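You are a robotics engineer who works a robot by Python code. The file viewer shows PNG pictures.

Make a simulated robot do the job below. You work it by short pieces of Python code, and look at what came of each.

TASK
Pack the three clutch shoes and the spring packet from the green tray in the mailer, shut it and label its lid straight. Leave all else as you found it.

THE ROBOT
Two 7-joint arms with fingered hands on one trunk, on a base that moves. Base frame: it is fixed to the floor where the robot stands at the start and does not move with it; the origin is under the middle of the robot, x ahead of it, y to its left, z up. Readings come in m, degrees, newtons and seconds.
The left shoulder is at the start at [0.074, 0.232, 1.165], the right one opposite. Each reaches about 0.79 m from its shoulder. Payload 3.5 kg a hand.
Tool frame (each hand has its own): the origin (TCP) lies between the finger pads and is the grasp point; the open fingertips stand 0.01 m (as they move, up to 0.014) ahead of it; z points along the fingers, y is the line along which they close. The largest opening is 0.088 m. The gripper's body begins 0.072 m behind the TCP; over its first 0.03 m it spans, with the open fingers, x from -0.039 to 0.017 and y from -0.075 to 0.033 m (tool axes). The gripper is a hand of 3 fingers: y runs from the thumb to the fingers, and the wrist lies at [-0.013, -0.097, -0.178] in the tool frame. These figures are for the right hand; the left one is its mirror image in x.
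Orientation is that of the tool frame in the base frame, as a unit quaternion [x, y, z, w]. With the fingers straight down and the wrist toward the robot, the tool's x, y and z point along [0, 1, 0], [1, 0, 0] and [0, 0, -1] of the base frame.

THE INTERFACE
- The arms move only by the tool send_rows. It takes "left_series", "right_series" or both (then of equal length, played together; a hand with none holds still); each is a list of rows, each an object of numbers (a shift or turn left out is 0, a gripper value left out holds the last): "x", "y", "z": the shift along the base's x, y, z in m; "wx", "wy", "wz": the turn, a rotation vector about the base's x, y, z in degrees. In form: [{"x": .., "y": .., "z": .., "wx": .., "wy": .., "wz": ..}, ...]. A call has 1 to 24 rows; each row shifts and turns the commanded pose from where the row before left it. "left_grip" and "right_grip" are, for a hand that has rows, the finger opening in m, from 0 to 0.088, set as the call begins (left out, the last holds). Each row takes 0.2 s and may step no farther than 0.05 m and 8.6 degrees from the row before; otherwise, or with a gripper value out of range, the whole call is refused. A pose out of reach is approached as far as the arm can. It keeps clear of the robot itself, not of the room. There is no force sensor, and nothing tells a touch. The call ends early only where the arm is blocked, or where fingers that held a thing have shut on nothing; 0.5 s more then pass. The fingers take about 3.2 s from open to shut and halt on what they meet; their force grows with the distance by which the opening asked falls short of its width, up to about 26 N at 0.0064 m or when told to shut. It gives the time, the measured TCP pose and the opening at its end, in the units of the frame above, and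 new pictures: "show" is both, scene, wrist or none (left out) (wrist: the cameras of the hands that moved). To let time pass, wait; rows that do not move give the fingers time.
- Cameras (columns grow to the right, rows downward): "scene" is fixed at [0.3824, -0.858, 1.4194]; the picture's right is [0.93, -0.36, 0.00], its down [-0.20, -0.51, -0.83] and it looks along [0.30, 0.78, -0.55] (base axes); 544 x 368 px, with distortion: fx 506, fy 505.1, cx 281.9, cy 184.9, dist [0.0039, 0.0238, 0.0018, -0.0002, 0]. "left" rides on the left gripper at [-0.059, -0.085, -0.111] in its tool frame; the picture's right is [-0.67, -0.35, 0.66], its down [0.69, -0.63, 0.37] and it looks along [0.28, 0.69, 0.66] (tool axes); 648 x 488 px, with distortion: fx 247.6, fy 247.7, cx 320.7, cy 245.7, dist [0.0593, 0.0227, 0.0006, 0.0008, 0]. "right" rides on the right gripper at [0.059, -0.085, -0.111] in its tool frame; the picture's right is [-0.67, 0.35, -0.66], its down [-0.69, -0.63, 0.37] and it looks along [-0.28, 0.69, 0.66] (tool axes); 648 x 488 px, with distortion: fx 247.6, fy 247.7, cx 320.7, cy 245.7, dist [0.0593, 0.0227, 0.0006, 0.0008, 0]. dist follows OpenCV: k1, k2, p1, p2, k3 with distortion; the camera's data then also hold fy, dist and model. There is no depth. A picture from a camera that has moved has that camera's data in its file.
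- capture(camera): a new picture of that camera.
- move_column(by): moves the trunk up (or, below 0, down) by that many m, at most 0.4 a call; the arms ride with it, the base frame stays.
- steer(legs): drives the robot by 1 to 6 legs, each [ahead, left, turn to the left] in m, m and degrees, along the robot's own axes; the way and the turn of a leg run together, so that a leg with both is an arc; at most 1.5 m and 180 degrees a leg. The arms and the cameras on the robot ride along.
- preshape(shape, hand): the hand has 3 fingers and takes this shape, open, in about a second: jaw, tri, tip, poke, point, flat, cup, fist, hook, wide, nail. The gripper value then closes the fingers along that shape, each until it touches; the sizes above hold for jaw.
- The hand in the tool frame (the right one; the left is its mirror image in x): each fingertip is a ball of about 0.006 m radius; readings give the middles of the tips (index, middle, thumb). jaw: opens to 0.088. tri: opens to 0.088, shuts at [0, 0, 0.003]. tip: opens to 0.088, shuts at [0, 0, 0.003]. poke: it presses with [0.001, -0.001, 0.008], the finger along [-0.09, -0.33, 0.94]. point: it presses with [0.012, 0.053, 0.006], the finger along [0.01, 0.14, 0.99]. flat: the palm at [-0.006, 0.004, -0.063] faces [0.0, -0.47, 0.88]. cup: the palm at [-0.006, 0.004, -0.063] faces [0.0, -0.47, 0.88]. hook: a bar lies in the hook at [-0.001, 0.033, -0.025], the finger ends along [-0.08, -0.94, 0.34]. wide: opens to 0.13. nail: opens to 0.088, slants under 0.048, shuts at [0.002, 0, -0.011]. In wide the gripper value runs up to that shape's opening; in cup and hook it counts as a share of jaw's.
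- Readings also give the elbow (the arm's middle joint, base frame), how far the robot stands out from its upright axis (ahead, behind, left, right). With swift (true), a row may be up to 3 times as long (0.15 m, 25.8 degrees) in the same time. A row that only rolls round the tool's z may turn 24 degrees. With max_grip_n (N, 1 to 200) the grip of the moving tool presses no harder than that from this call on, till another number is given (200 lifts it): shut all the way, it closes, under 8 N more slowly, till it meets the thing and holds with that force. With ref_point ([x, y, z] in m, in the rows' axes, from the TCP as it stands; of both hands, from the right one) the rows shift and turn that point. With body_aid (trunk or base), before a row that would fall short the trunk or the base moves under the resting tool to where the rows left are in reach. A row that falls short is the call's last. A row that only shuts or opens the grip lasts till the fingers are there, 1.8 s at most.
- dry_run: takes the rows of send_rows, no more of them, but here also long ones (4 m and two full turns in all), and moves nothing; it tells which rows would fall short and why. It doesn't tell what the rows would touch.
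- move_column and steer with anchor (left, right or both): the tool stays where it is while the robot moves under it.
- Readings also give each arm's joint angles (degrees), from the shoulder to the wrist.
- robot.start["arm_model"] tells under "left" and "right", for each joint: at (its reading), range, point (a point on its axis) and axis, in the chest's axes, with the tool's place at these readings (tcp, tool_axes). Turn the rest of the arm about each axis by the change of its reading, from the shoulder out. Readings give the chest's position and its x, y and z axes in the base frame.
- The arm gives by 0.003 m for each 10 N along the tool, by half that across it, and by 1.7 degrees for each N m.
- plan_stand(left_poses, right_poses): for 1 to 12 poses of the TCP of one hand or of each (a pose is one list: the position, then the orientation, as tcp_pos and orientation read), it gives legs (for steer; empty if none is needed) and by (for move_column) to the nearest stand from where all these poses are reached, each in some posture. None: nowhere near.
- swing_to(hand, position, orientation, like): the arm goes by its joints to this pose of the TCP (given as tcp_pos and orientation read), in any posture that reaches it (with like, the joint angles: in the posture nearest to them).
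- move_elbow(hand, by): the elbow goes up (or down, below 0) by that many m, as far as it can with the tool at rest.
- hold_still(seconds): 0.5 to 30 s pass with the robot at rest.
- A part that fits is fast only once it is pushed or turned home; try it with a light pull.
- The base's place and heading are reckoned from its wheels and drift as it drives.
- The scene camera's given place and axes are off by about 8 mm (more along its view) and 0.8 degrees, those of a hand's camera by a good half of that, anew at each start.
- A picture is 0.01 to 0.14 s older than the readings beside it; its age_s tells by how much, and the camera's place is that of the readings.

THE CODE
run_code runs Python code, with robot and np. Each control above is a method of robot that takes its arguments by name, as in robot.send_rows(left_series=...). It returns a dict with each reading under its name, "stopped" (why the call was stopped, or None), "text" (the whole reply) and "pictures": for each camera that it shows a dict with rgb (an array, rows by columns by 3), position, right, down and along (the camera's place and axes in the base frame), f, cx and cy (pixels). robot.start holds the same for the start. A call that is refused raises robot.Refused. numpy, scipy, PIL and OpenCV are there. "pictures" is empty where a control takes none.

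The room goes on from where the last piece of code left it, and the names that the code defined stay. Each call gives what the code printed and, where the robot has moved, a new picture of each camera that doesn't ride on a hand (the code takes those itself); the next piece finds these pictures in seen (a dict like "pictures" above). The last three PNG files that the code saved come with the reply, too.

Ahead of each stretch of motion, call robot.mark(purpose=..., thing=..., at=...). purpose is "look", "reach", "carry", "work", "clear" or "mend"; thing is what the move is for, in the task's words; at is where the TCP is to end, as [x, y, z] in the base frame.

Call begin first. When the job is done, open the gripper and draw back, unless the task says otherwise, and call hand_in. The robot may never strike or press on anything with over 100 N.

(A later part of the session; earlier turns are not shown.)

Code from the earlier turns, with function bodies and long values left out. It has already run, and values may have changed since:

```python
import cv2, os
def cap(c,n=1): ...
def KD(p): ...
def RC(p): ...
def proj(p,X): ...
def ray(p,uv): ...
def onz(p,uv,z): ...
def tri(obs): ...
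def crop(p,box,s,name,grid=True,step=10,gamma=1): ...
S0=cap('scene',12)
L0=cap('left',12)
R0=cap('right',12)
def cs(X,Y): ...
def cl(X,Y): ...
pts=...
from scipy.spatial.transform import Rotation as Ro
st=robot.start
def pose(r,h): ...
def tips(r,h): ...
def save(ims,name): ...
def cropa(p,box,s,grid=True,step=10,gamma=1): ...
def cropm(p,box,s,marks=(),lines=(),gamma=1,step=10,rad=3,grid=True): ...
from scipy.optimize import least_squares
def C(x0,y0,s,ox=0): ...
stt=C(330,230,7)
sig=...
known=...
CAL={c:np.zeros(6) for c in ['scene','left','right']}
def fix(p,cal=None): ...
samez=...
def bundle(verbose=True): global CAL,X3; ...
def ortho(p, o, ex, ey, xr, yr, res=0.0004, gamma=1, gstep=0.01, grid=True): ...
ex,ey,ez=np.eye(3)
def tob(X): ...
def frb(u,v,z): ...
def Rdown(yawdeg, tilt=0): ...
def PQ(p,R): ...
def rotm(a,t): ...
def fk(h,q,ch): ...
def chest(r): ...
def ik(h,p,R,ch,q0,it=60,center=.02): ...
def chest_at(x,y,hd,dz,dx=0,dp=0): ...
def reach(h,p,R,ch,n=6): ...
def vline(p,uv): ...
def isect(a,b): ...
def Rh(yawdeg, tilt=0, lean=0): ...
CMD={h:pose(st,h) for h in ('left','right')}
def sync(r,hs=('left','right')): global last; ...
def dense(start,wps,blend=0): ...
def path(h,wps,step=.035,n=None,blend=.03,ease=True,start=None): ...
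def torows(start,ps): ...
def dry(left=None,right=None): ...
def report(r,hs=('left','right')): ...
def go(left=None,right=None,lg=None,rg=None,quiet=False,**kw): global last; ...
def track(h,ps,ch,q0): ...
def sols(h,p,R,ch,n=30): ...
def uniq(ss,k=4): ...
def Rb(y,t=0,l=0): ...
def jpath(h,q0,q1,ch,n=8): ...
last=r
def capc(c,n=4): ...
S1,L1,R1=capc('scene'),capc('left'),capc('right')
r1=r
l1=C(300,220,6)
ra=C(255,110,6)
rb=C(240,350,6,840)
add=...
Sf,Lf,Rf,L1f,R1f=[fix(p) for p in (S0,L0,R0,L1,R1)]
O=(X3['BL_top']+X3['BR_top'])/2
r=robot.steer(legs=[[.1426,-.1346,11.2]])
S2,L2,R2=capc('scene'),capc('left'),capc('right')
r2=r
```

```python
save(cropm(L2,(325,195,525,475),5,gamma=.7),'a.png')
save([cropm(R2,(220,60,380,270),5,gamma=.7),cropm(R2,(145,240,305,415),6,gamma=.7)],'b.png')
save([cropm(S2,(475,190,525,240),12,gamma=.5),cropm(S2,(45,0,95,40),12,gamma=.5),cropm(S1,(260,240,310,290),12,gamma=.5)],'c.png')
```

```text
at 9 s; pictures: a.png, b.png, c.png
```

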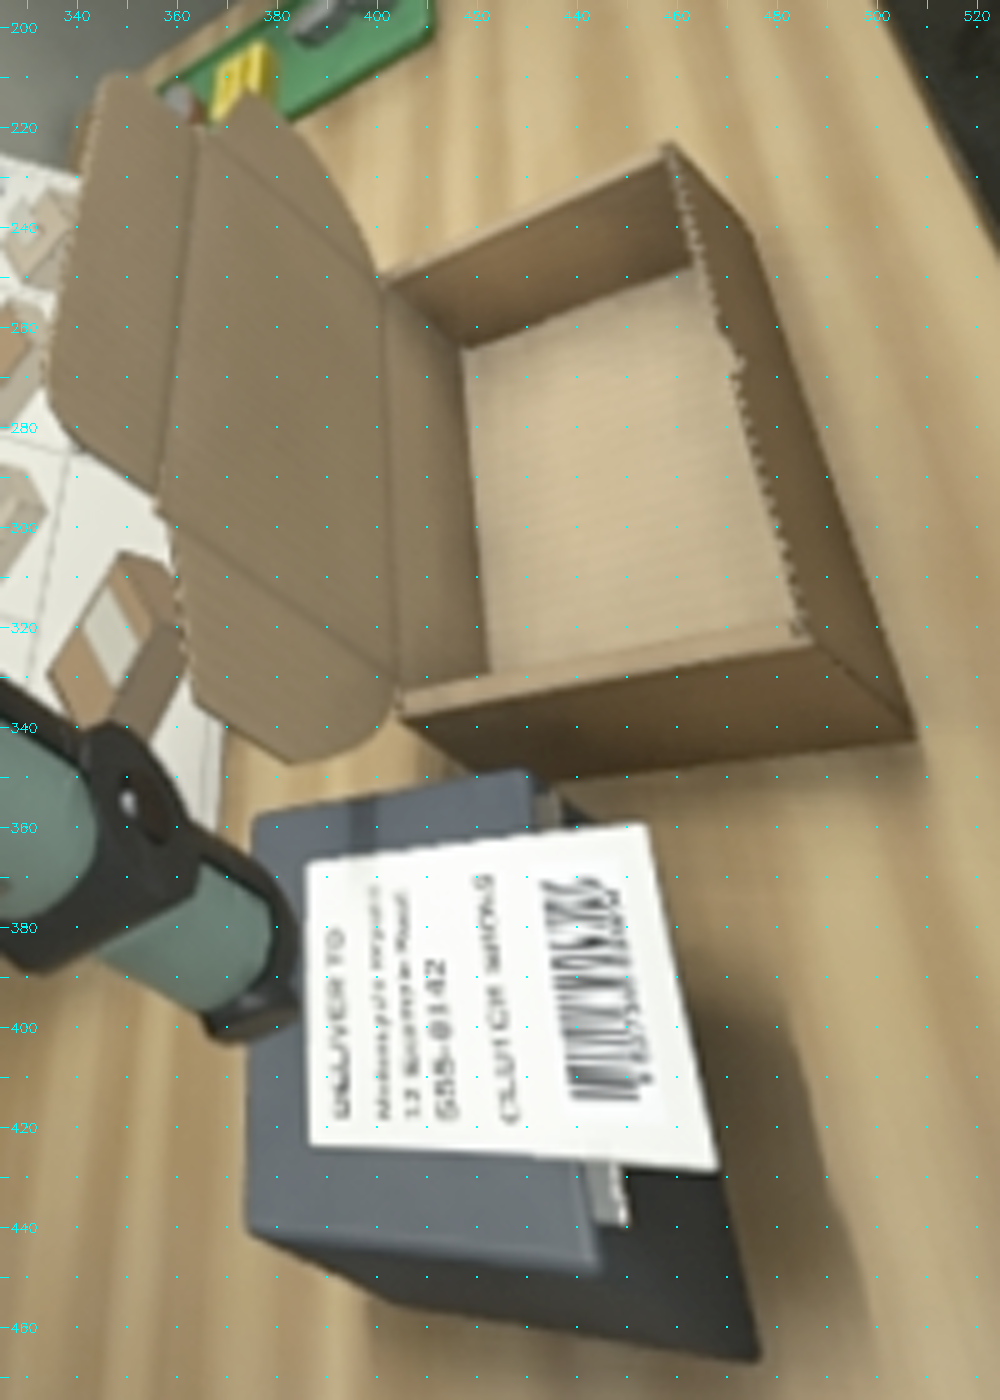

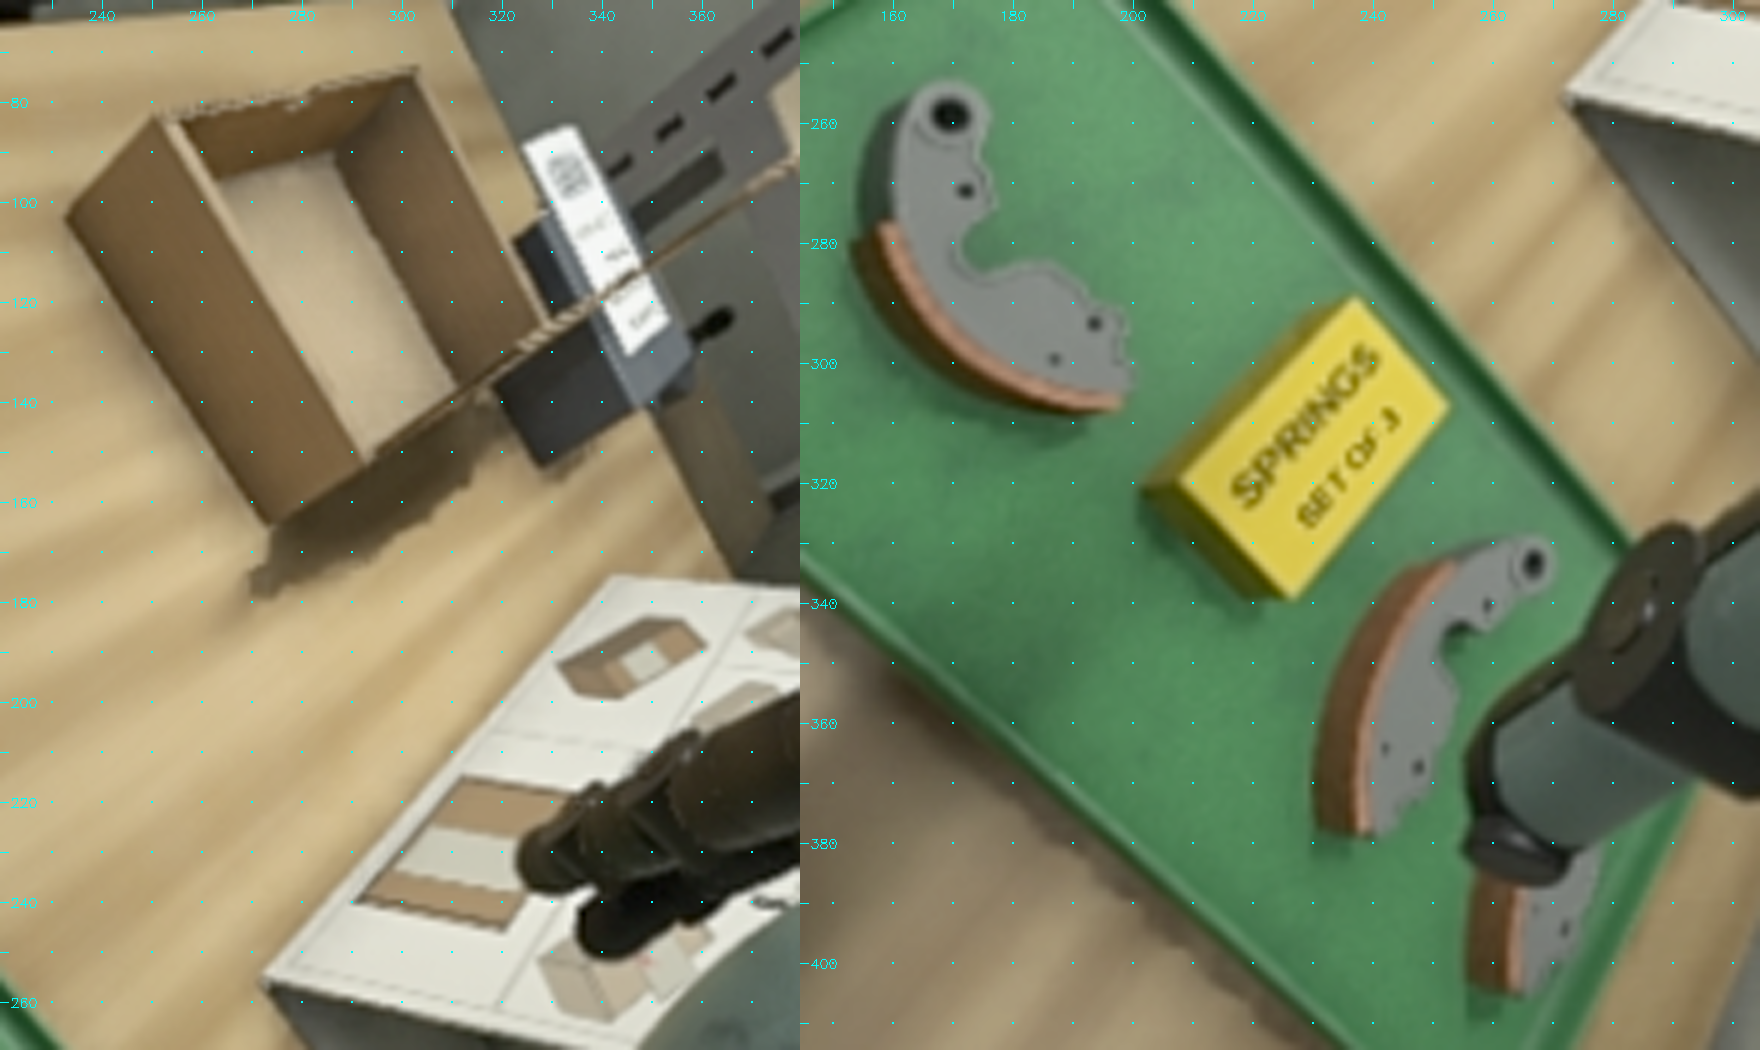

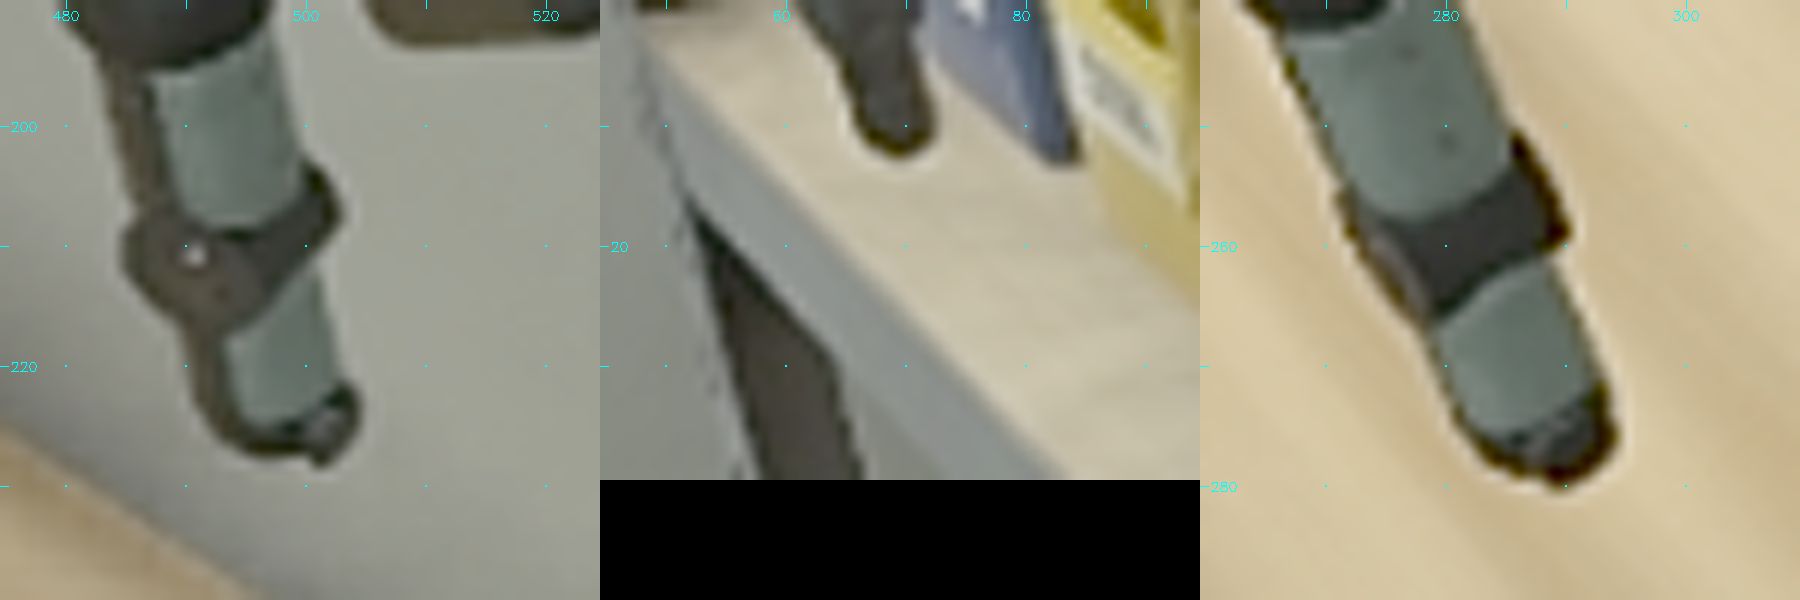

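```python
for p in (S0,L0,R0,S1,L1,R1): p['ep']=0
CAL['T0']=np.zeros(3)
def fix(p,cal=None,extra=None):
    cal=cal or CAL
    d=cal[p['cam']]+(extra if extra is not None else p.get('extra',0)); R=RC(p); U_,_,Vt=np.linalg.svd(R); R=U_@Vt
    q=dict(p); pos=p['position']+R.T@d[:3]
    R2_=Ro.from_rotvec(d[3:]).as_matrix().T@R
    if p['cam']=='scene' or p.get('ep')==0:
        T=cal['T0'];Rz=rotm(ez,T[2]);pos=Rz@pos+[T[0],T[1],0];R2_=R2_@Rz.T
    q['position']=pos;q['right'],q['down'],q['along']=R2_; return q
l2=C(325,195,5);ra=C(220,60,5);rb=C(145,240,6,800)
add={'FR_top':[(L2,l2(668,143)),(R2,ra(160,116))],'FL_top':[(L2,l2(813,644)),(R2,ra(417,67))],'BR_top':[(L2,l2(385,275)),(R2,ra(361,465))],'BL_top':[(L2,l2(397,714))],
'FR_bot':[(L2,l2(747,221)),(R2,ra(64,216))],'FL_bot':[(L2,l2(919,738))],'BR_bot':[(R2,ra(269,528))],
'lidTL':[(L2,l2(168,514))],'label_FL':[(L2,l2(719,1171)),(R2,ra(573,124))],'label_FR':[(L2,l2(645,823)),(R2,ra(522,146))],
'pk_FL':[(R2,rb(1355,294))],'pk_BL':[(R2,rb(1452,406))],'pk_BR':[(R2,rb(1290,602))],'pk_FR':[(R2,rb(1176,480))],
'sh2_hole':[(R2,rb(1533,563))],'sh1_hole':[(R2,rb(950,114))],'sh1_s':[(R2,rb(1094,323))],'sh2_s':[(R2,rb(1418,767))],'sh3_s':[(R2,rb(1564,929))],
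'c_topBR':[(R2,ra(352,903))],'c_topTR':[(R2,ra(507,932))],'card_BR':[(R2,ra(262,976))]}
for k,v in add.items(): pts[k]=pts[k]+v
pts['label_BL']=[(L2,l2(308,1145)),(L1,l1(252,1075)),(R2,ra(671,321))]
pts['label_BR']=[(L2,l2(304,862)),(R2,ra(627,355))]
pts['disp_FLb']=[(L2,l2(763,1362)),(L1,l1(640,1172))]
pts['disp_BLt']=[(L2,l2(245,1232)),(L1,l1(199,1175)),(R2,ra(694,355))]
samez[4]+=['label_BL','label_BR']
known=[k+(0,) for k in known]
known+=[(S1,C(260,240,12,1200)(1520,405),tips(r1,'right')[2],1.2,0),(S2,C(475,190,12)(260,390),tips(r2,'right')[2],1.2,1),(S2,C(45,0,12,600)(896,120),tips(r2,'left')[2],.7,1)]
def bundle(verbose=True):
    global CAL,X3
    names=list(pts)
    imgs={}
    for i,k in enumerate(names):
        for p,uv in pts[k]: imgs.setdefault(id(p),[p,[],[],[]]); e=imgs[id(p)]; e[1].append(i);e[2].append(uv);e[3].append(sig.get(k,.45))
    hp=[k for k,v in imgs.items() if v[0]['cam']!='scene'];n0=21+6*len(hp)
    x0=np.concatenate([CAL[c] for c in ['scene','left','right','T0']]+[np.zeros(6*len(hp))]+[tri([(fix(p),uv) for p,uv in pts[k]])[0] for k in names])
    def res(x):
        cal={'scene':x[:6],'left':x[6:12],'right':x[12:18],'T0':x[18:21]};X=x[n0:].reshape(-1,3);r=[]
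        E=dict(zip(hp,x[21:n0].reshape(-1,6)))
        r.append(x[:6]/np.array([.008,.008,.012,.014,.014,.014]))
        for o in (6,12): r.append(x[o:o+6]/np.array([.0045,.0045,.006,.008,.008,.008]))
        for e in E.values(): r.append(e/np.array([.0005]*3+[.002]*3))
        for p,ii,uv,s in imgs.values():
            r.append(((proj(fix(p,cal,E.get(id(p))),X[ii])-np.array(uv))/np.array(s)[:,None]).ravel())
        for p,uv,Xk,s,ep in known:
            if ep==0: Xk=rotm(ez,x[20])@Xk+[x[18],x[19],0]
            r.append((proj(fix(p,cal,np.zeros(6)),Xk)[0]-uv)/s)
        for g in samez:
            z=np.array([X[names.index(k),2] for k in g]); r.append((z-z.mean())/.0007)
        return np.concatenate(r)
    s=least_squares(res,x0,loss='soft_l1',x_scale=.01,max_nfev=25)
    x=s.x;CAL={'scene':x[:6],'left':x[6:12],'right':x[12:18],'T0':x[18:21]}
    for k,e in zip(hp,x[21:n0].reshape(-1,6)): imgs[k][0]['extra']=e
    X3=dict(zip(names,x[n0:].reshape(-1,3)))
    cov=np.linalg.inv(s.jac.T@s.jac); sd=np.sqrt(np.diag(cov))
    for i,c in enumerate(['scene','left','right']): print(c,(CAL[c][:3]*1000).round(1),np.degrees(CAL[c][3:]).round(2),'sd',(sd[6*i:6*i+3]*1000).round(1),np.degrees(sd[6*i+3:6*i+6]).round(2))
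    print('T0',CAL['T0'],sd[18:21])
    if verbose:
        for i,k in enumerate(names): print(k,X3[k].round(4),(sd[n0+3*i:n0+3+3*i]*1000).round(1),round(max(np.abs(proj(fix(p),X3[k])[0]-uv).max() for p,uv in pts[k]),1))
bundle()
v=(X3['FL_top']-X3['FR_top']+X3['BL_top']-X3['BR_top']+X3['FL_bot']-X3['FR_bot']+X3['lidTL']-X3['lidTR'])
yaw=np.arctan2(-v[0],v[1]);YB=np.degrees(yaw);print(YB)
U=np.array([np.cos(yaw),np.sin(yaw),0]);V=np.array([-np.sin(yaw),np.cos(yaw),0]);B=np.array([U,V,ez])
O=(X3['BL_top']+X3['BR_top'])/2;O[2]=np.mean([X3[k][2] for k in samez[0]]);print(O)
for k in list(pts)[:14]+list(pts)[-4:]: print(k,(tob(X3[k])*1000).round(1))
zs=X3['sh1_hole'][2]
save(ortho(fix(R2),[0,0,zs],ex,ey,(.66,.98),(-.49,-.32),.0002),'a.png')
save(ortho(fix(S0),[0,0,zs],ex,ey,(.66,.98),(-.49,-.32),.0002),'b.png')
save(ortho(fix(L2),O+ez*.0615,-V,U,(-.27,.13),(-.16,.07),.0003,gamma=.7),'c.png')
```

```text
scene [-7.5 -2.8 -2.3] [-0.96 -0.02  0.32] sd [1.7 1.7 1.5] [0.13 0.13 0.1 ]
left [1.  1.2 7.6] [-0.53  0.16 -0.  ] sd [0.8 0.8 1.3] [0.18 0.17 0.15]
right [ 3.5  5.1 -2. ] [-0.02  0.03  0.07] sd [0.8 0.8 1.1] [0.13 0.14 0.12]
T0 [ 0.00191506 -0.00431992  0.00551232] [0.00092039 0.00149343 0.00205786]
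FR_top [ 0.4754 -0.1611  0.8652] [1.1 1.4 1.2] 0.9
FL_top [0.4326 0.0497 0.865 ] [1.3 1.7 1.3] 1.2
BR_top [ 0.6059 -0.1365  0.8652] [1.6 1.6 1.3] 1.5
BL_top [0.5625 0.0763 0.8654] [1.6 1.7 1.3] 0.5
BL_floor [0.5602 0.0681 0.8069] [1.2 1.6 1.7] 0.2
FR_bot [ 0.4748 -0.1641  0.8045] [1.1 1.2 1.3] 0.8
FL_bot [0.432  0.0509 0.8041] [1.4 1.6 1.4] 1.3
lidTL [0.5638 0.0659 0.9908] [1.7 1.6 1.5] 0.7
lidTR [ 0.6031 -0.1244  0.9908] [1.7 1.5 1.5] 0.1
flapR_tip [ 0.6143 -0.1771  0.9704] [1.8 1.5 1.9] 0.3
label_FL [0.4548 0.184  0.8758] [1.2 1.2 1.1] 0.5
label_FR [0.4711 0.1086 0.8754] [1.1 1.2 1.1] 0.3
card_BR [ 0.7691 -0.2654  0.8054] [1.8 1.6 2. ] 0.4
BR_bot [ 0.6061 -0.1378  0.8043] [1.7 1.7 1.4] 0.6
c_frameBR [ 0.7701 -0.2562  0.8128] [1.2 1.2 1.3] 0.2
c_frameR [ 0.8129 -0.2463  0.8876] [1.2 1.2 1.2] 0.2
c_frameTR [ 0.8989 -0.2295  1.0386] [1.4 1.5 1.5] 0.7
c_topBR [ 0.764  -0.2111  0.8156] [1.1 1.2 1.2] 0.4
c_topTR [ 0.7968 -0.2045  0.8747] [1.1 1.2 1.1] 0.6
c_8corner [ 0.8178 -0.2118  0.9077] [1.2 1.2 1.2] 0.5
c_x48 [ 0.8379 -0.1395  0.9653] [1.6 1.7 1.9] 1.0
c_x37 [ 0.8154 -0.0407  0.9639] [1.5 1.4 1.4] 0.0
pk_BL [ 0.8173 -0.3689  0.8267] [1.1 1.2 1.2] 0.2
pk_FL [ 0.7774 -0.3762  0.8262] [1.1 1.1 1.2] 0.7
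pk_BR [ 0.8283 -0.4283  0.826 ] [1.2 1.2 1.3] 0.5
pk_FR [ 0.7881 -0.4356  0.8262] [1.1 1.2 1.3] 0.3
pk_FLb [ 0.7792 -0.3771  0.805 ] [1.2 1.2 1.3] 0.5
sh3_hole [ 0.9353 -0.3575  0.8238] [1.4 1.4 1.4] 0.8
sh2_hole [ 0.8678 -0.3694  0.8241] [1.2 1.3 1.3] 0.3
sh1_hole [ 0.6946 -0.4329  0.8241] [1.  1.1 1.3] 0.3
sh1_s [ 0.7486 -0.4312  0.8236] [1.1 1.2 1.4] 0.2
sh2_s [ 0.8827 -0.4223  0.8238] [1.4 1.3 1.5] 0.1
sh3_s [ 0.9446 -0.4115  0.8237] [1.6 1.4 1.5] 0.3
label_BL [0.5677 0.208  0.8762] [1.5 1.3 1.3] 0.4
label_BR [0.5838 0.1322 0.8759] [1.5 1.4 1.2] 0.4
disp_FLb [0.4823 0.2104 0.8054] [2.2 1.4 3.5] 0.2
disp_BLt [0.5879 0.2327 0.8739] [1.6 1.4 1.5] 0.2
11.476842809885122
[ 0.584232   -0.03008122  0.80427821]
FR_top [-132.7 -106.8   61. ]
FL_top [-132.7  108.4   60.7]
BR_top [ 1.000e-01 -1.086e+02  6.090e+01]
BL_top [-1.000e-01  1.086e+02  6.110e+01]
BL_floor [ -4.  101.    2.6]
FR_bot [-133.9 -109.6    0.2]
FL_bot [-133.1  109.6   -0.2]
lidTL [ -0.9  98.1 186.5]
lidTR [ -0.3 -96.2 186.5]
flapR_tip [   0.3 -150.   166.2]
label_FL [-84.3 235.5  71.6]
label_FR [-83.3 158.4  71.1]
card_BR [ 134.4 -267.4    1.1]
BR_bot [   0.  -109.9   -0. ]
label_BL [ 31.1 236.6  71.9]
label_BR [ 31.9 159.1  71.6]
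disp_FLb [-52.1 256.    1.1]
disp_BLt [ 55.9 256.8  69.6]
at 9 s; pictures: a.png, b.png, c.png
```

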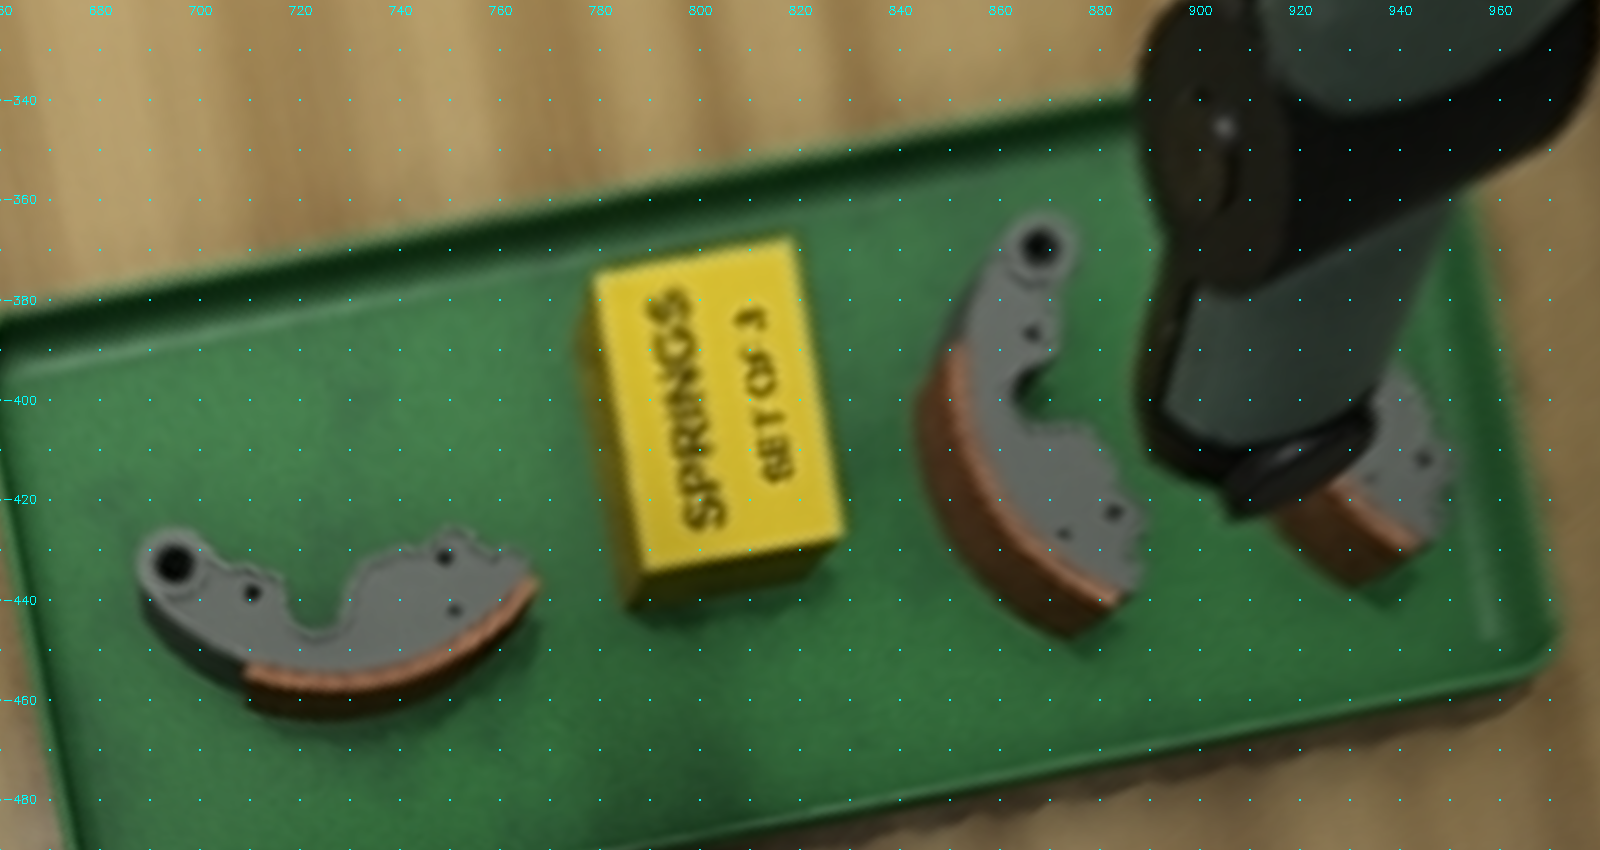

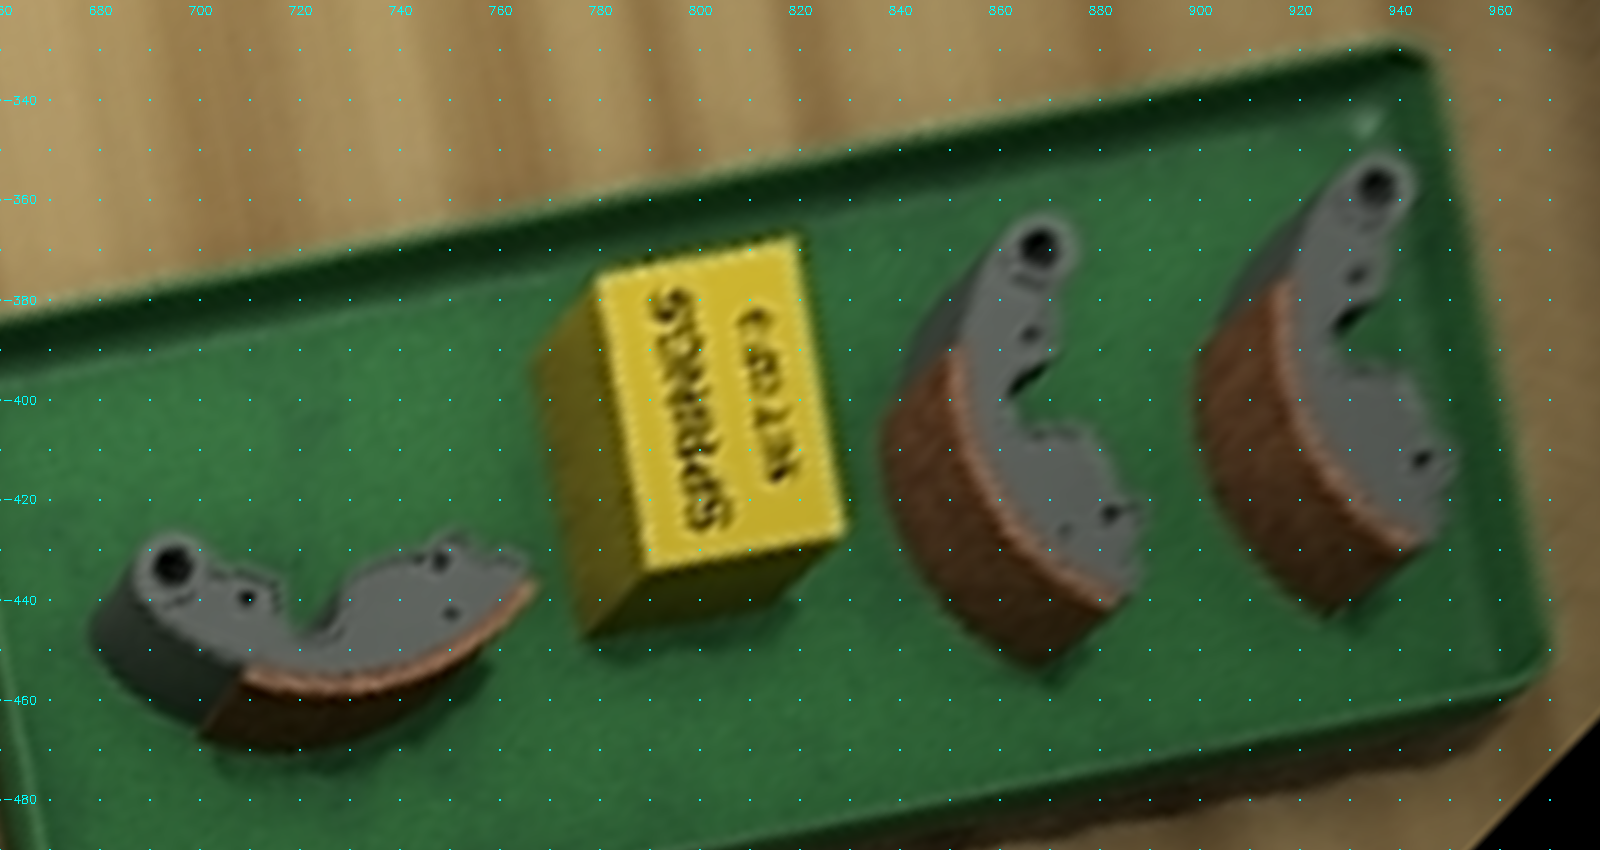

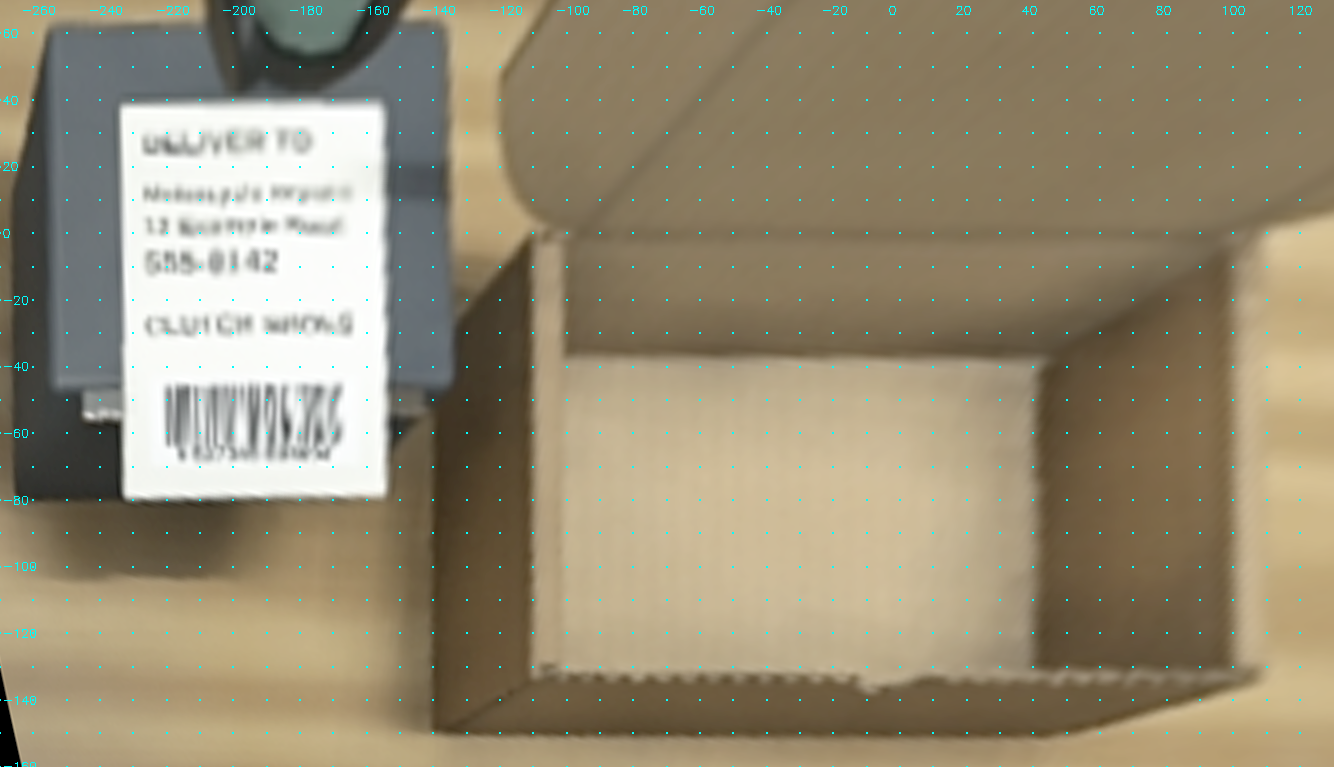

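```python
def shoegrip(i):
    a,b=X3[f'sh{i}_hole'],X3[f'sh{i}_s'];th=np.arctan2(*(b-a)[1::-1])
    p=b+rotm(ez,th)@np.array([-.0077,-.0116,0]);p[2]=.8195
    return p,np.degrees(th)+104
G={i:shoegrip(i) for i in (1,2,3)};print(G)
g,gy=G[1];Rg=Rh(gy,0,10)
robot.mark(purpose='reach',thing='clutch shoe',at=g.tolist())
pr=path('right',[(g+ez*.06,Rg),(g+ez*.02,Rg)],step=.035)+path('right',[(g,Rg)],n=2,start=(g+ez*.02,Rg))
dry(right=pr)
r=go(right=pr,rg=.044);print(r['right_fingertips'])
Ra=capc('right');Sa=capc('scene')
save([cropm(Ra,(180,190,420,430),3,proj(fix(Ra),list(tips(r,'right'))+[X3['sh1_s'],X3['sh1_hole']]),gamma=.6,grid=False),cropm(Sa,(330,230,470,368),5,proj(fix(Sa),tips(r,'right')),gamma=.7,grid=False)],'a.png')
```

```text
{1: (array([ 0.74122492, -0.44306428,  0.8195    ]), np.float64(105.82266485517961)), 2: (array([ 0.86940385, -0.4179948 ,  0.8195    ]), np.float64(29.715037560280763)), 3: (array([ 0.93181773, -0.40584296,  0.8195    ]), np.float64(23.795963325758564))}
every row is in reach
right fingertips at the last pose, as now bent (base frame): [[0.722, -0.396, 0.817], [0.735, -0.392, 0.818], [0.754, -0.49, 0.819]]
t 11.3 stopped None
right [ 0.739  -0.4431  0.8197] box [  69.5 -435.6   15.4] err mm [-2.2 -0.   0.2] deg [-0.2  0.  -0.3] open 0.0436 q [56.7, 73.6, -68.3, 61.0, -66.1, 80.6, 41.5] elbow [0.4801, -0.5581, 1.1058]
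[[0.0057, 0.0275, 0.0027], [-0.009, 0.0276, 0.0034], [0.0, -0.0281, 0.0017]]
at 11 s; pictures: scene, a.png
```

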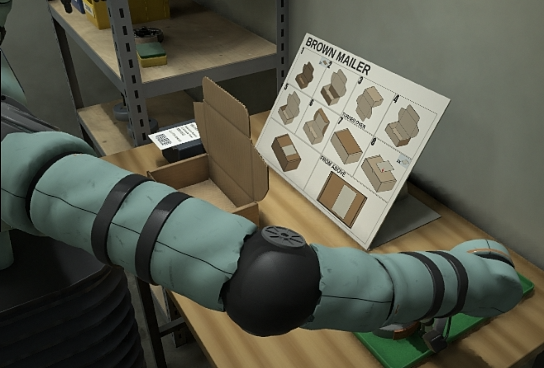

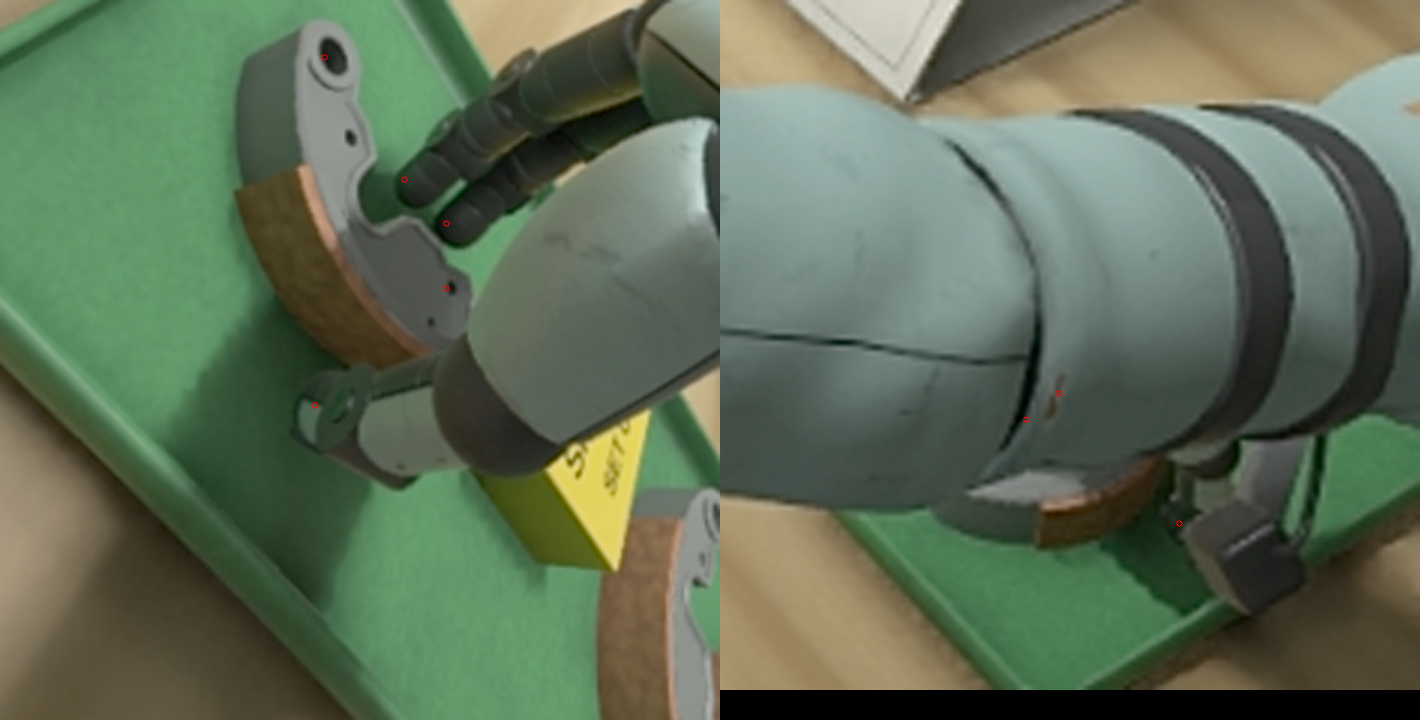

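```python
MNT={}
for h,p in (('left',L0),('right',R0)):
    tp,tR=pose(st,h);U_,_,Vt=np.linalg.svd(RC(p));Rc=U_@Vt
    MNT[h]=(tR.T@(p['position']-tp),Rc@tR)
def tcp_from(p):
    m=MNT[p['cam']];U_,_,Vt=np.linalg.svd(RC(p));R=(U_@Vt).T@m[1];return p['position']-R@m[0],R
def now(h):
    return tcp_from(capc(h,1))
for i in range(3):
    p,R=now('right');print(p.round(4),((p-CMD['right'][0])*1000).round(1),np.degrees(Ro.from_matrix(R@CMD['right'][1].T).as_rotvec()).round(2))
print(tcp_from(Ra)[0], tcp_from(R2)[0], r2['right_tcp_pos'])
```

```text
[ 0.7415 -0.4407  0.8201] [0.3 2.3 0.6] [ 0.06  0.2  -0.43]
[ 0.7415 -0.4407  0.8201] [0.3 2.3 0.6] [ 0.06  0.2  -0.43]
[ 0.7415 -0.4407  0.8201] [0.3 2.3 0.6] [ 0.06  0.2  -0.43]
[ 0.74151052 -0.44073929  0.82005412] [ 0.74928692 -0.48035033  1.07028425] [0.7471, -0.4811, 1.07]
at 11 s; pictures: none, as the robot has not moved
```

```python
r=go(right=[CMD['right']],rg=0.0);print(r['right_fingertips'])
assert .018<r['right_opening']<.03
pl1=frb(-.052,.042,.0175);Rp=Rb(86,0,10)
robot.mark(purpose='carry',thing='clutch shoe',at=pl1.tolist())
pr=path('right',[(g+ez*.06,Rg),(frb(-.068,-.25,.115),Rb(88,0,10)),(frb(-.062,.035,.115),Rp),(frb(-.054,.042,.075),Rp)],step=.036,blend=.04)
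dry(right=pr)
r=go(right=pr);print(r['right_fingertips'])
def look(zl=(300,150,560,440),zr=(100,100,450,450),zs=(110,50,330,290),marks=None):
    global La,Ra,Sa
    La,Ra,Sa=capc('left'),capc('right'),capc('scene')
    for p,z,n in ((La,zl,'a.png'),(Ra,zr,'b.png'),(Sa,zs,'c.png')):
        s=max(1,int(1100/max(z[2]-z[0],z[3]-z[1])+.4))
        save(cropm(p,z,s,proj(fix(p),marks) if marks is not None else (),gamma=.7,step=20),n)
look()
```

```text
t 13.1 stopped None
right [ 0.7397 -0.4428  0.82  ] box [  70.2 -435.4   15.7] err mm [-1.5  0.3  0.5] deg [-0.2  0.  -0.3] open 0.0173 q [56.8, 73.6, -68.3, 60.9, -66.1, 80.8, 41.5] elbow [0.4801, -0.5581, 1.1058]
[[-0.0001, 0.0142, 0.0034], [-0.0085, 0.0127, 0.0032], [-0.0003, -0.0169, 0.0028]]
Traceback (most recent call last):
  File "code24", line 3, in <module>
    assert .018<r['right_opening']<.03
           ^^^^^^^^^^^^^^^^^^^^^^^^^^^
AssertionError
at 13 s; pictures: scene
```

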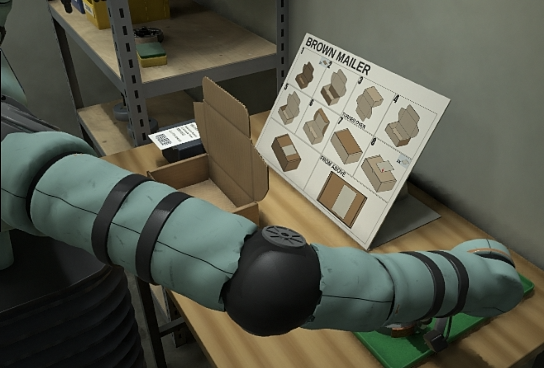

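```python
def look(zl=(300,150,560,440),zr=(100,100,450,450),zs=(110,50,330,290),marks=None,lines=None):
    global La,Ra,Sa
    La,Ra,Sa=capc('left'),capc('right'),capc('scene')
    for p,z,n in ((La,zl,'a.png'),(Ra,zr,'b.png'),(Sa,zs,'c.png')):
        if z is None: continue
        s=max(1,int(1100/max(z[2]-z[0],z[3]-z[1])+.4))
        save(cropm(p,z,s,proj(fix(p),marks) if marks is not None else (),[proj(fix(p),l) for l in lines] if lines else (),gamma=.7,step=20),n)
look(None,(200,180,420,400),None,marks=list(tips(last,'right'))+[X3['sh1_s'],X3['sh1_hole']])
a=ortho(fix(Ra),[0,0,zs],ex,ey,(.67,.79),(-.48,-.40),.00012,gamma=.7)
for t in tips(last,'right'): cv2.circle(a,(int((t[0]-.67)/.00012),int((-.40-t[1])/.00012)),50,(255,0,0),1)
save(a,'c.png')
```

```text
at 13 s; pictures: b.png, c.png
```

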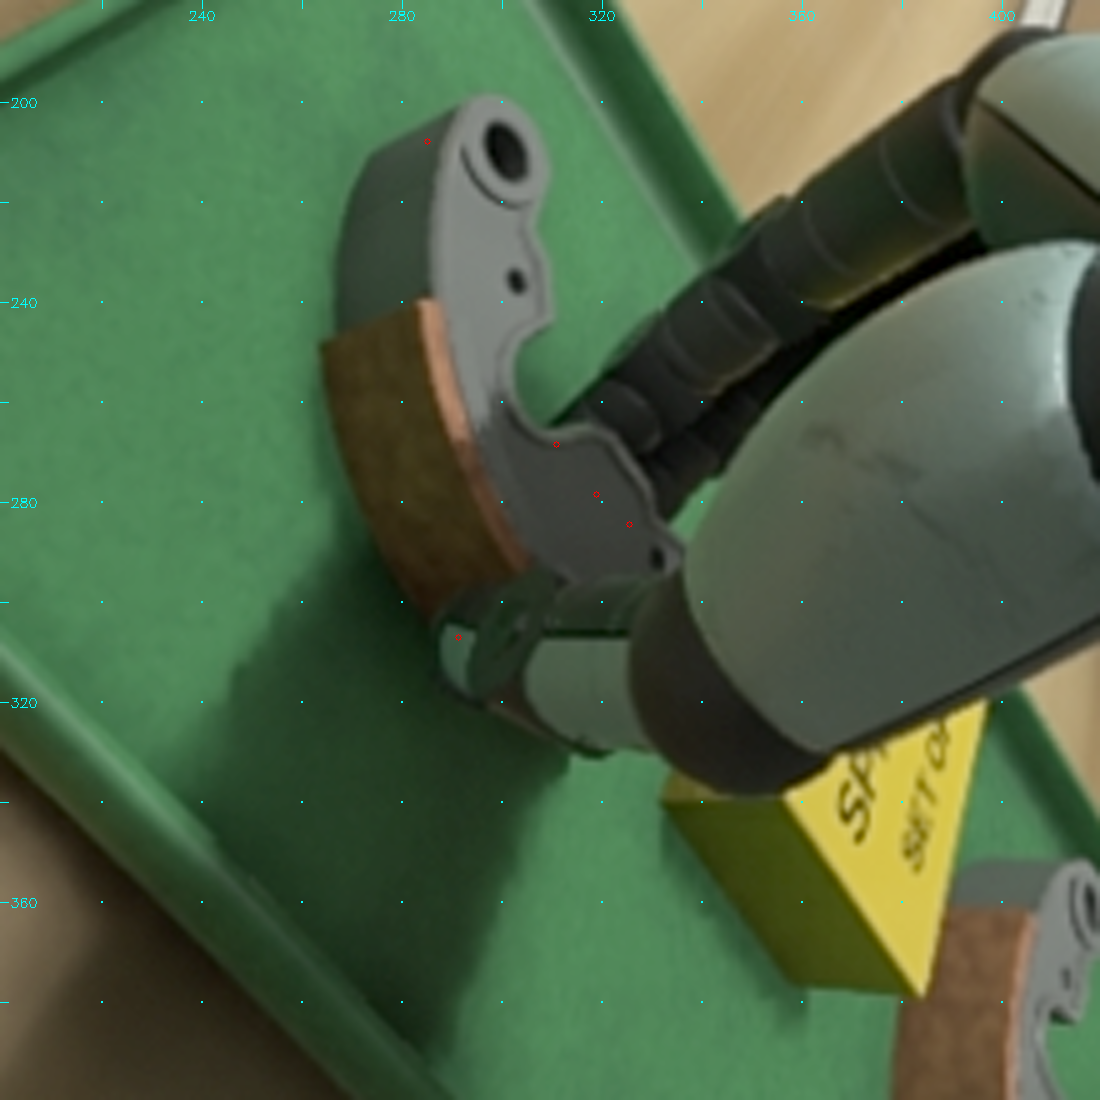

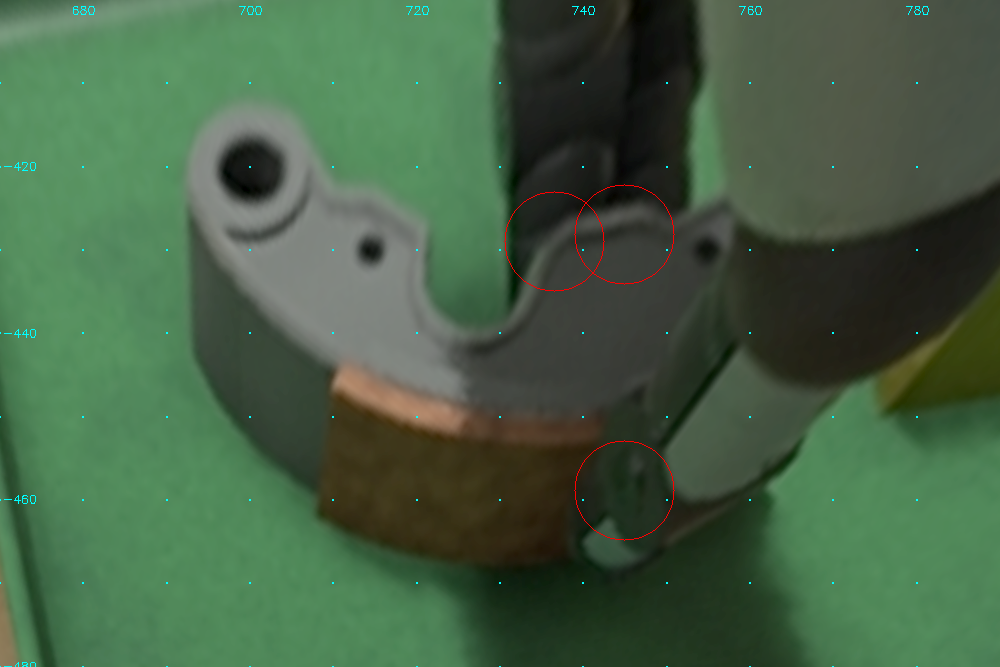

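```python
Rgrip=Ra
pl1=frb(-.052,.040,.0175);Rp=Rb(88,0,10)
robot.mark(purpose='carry',thing='clutch shoe',at=pl1.tolist())
r=go(right=[(g+ez*z,Rg) for z in (.008,.022,.04)]);print(r['right_fingertips'])
look(None,None,None)
save([cropm(Rgrip,(220,170,400,380),4,gamma=.7),cropm(Ra,(220,170,400,380),4,gamma=.7)],'a.png')
save(cropm(La,(340,130,440,230),8,gamma=.7),'b.png')
```

```text
t 14.2 stopped None
right [ 0.7401 -0.4419  0.8598] box [  70.8 -434.6   55.5] err mm [-1.1  1.2  0.3] deg [-0.2  0.  -0.3] open 0.017 q [59.6, 77.8, -67.9, 65.4, -67.0, 83.0, 44.5] elbow [0.4727, -0.5644, 1.1262]
[[-0.0007, 0.0154, 0.0026], [-0.0107, 0.0135, 0.0023], [-0.0003, -0.0169, 0.0028]]
at 14 s; pictures: scene, a.png, b.png
```

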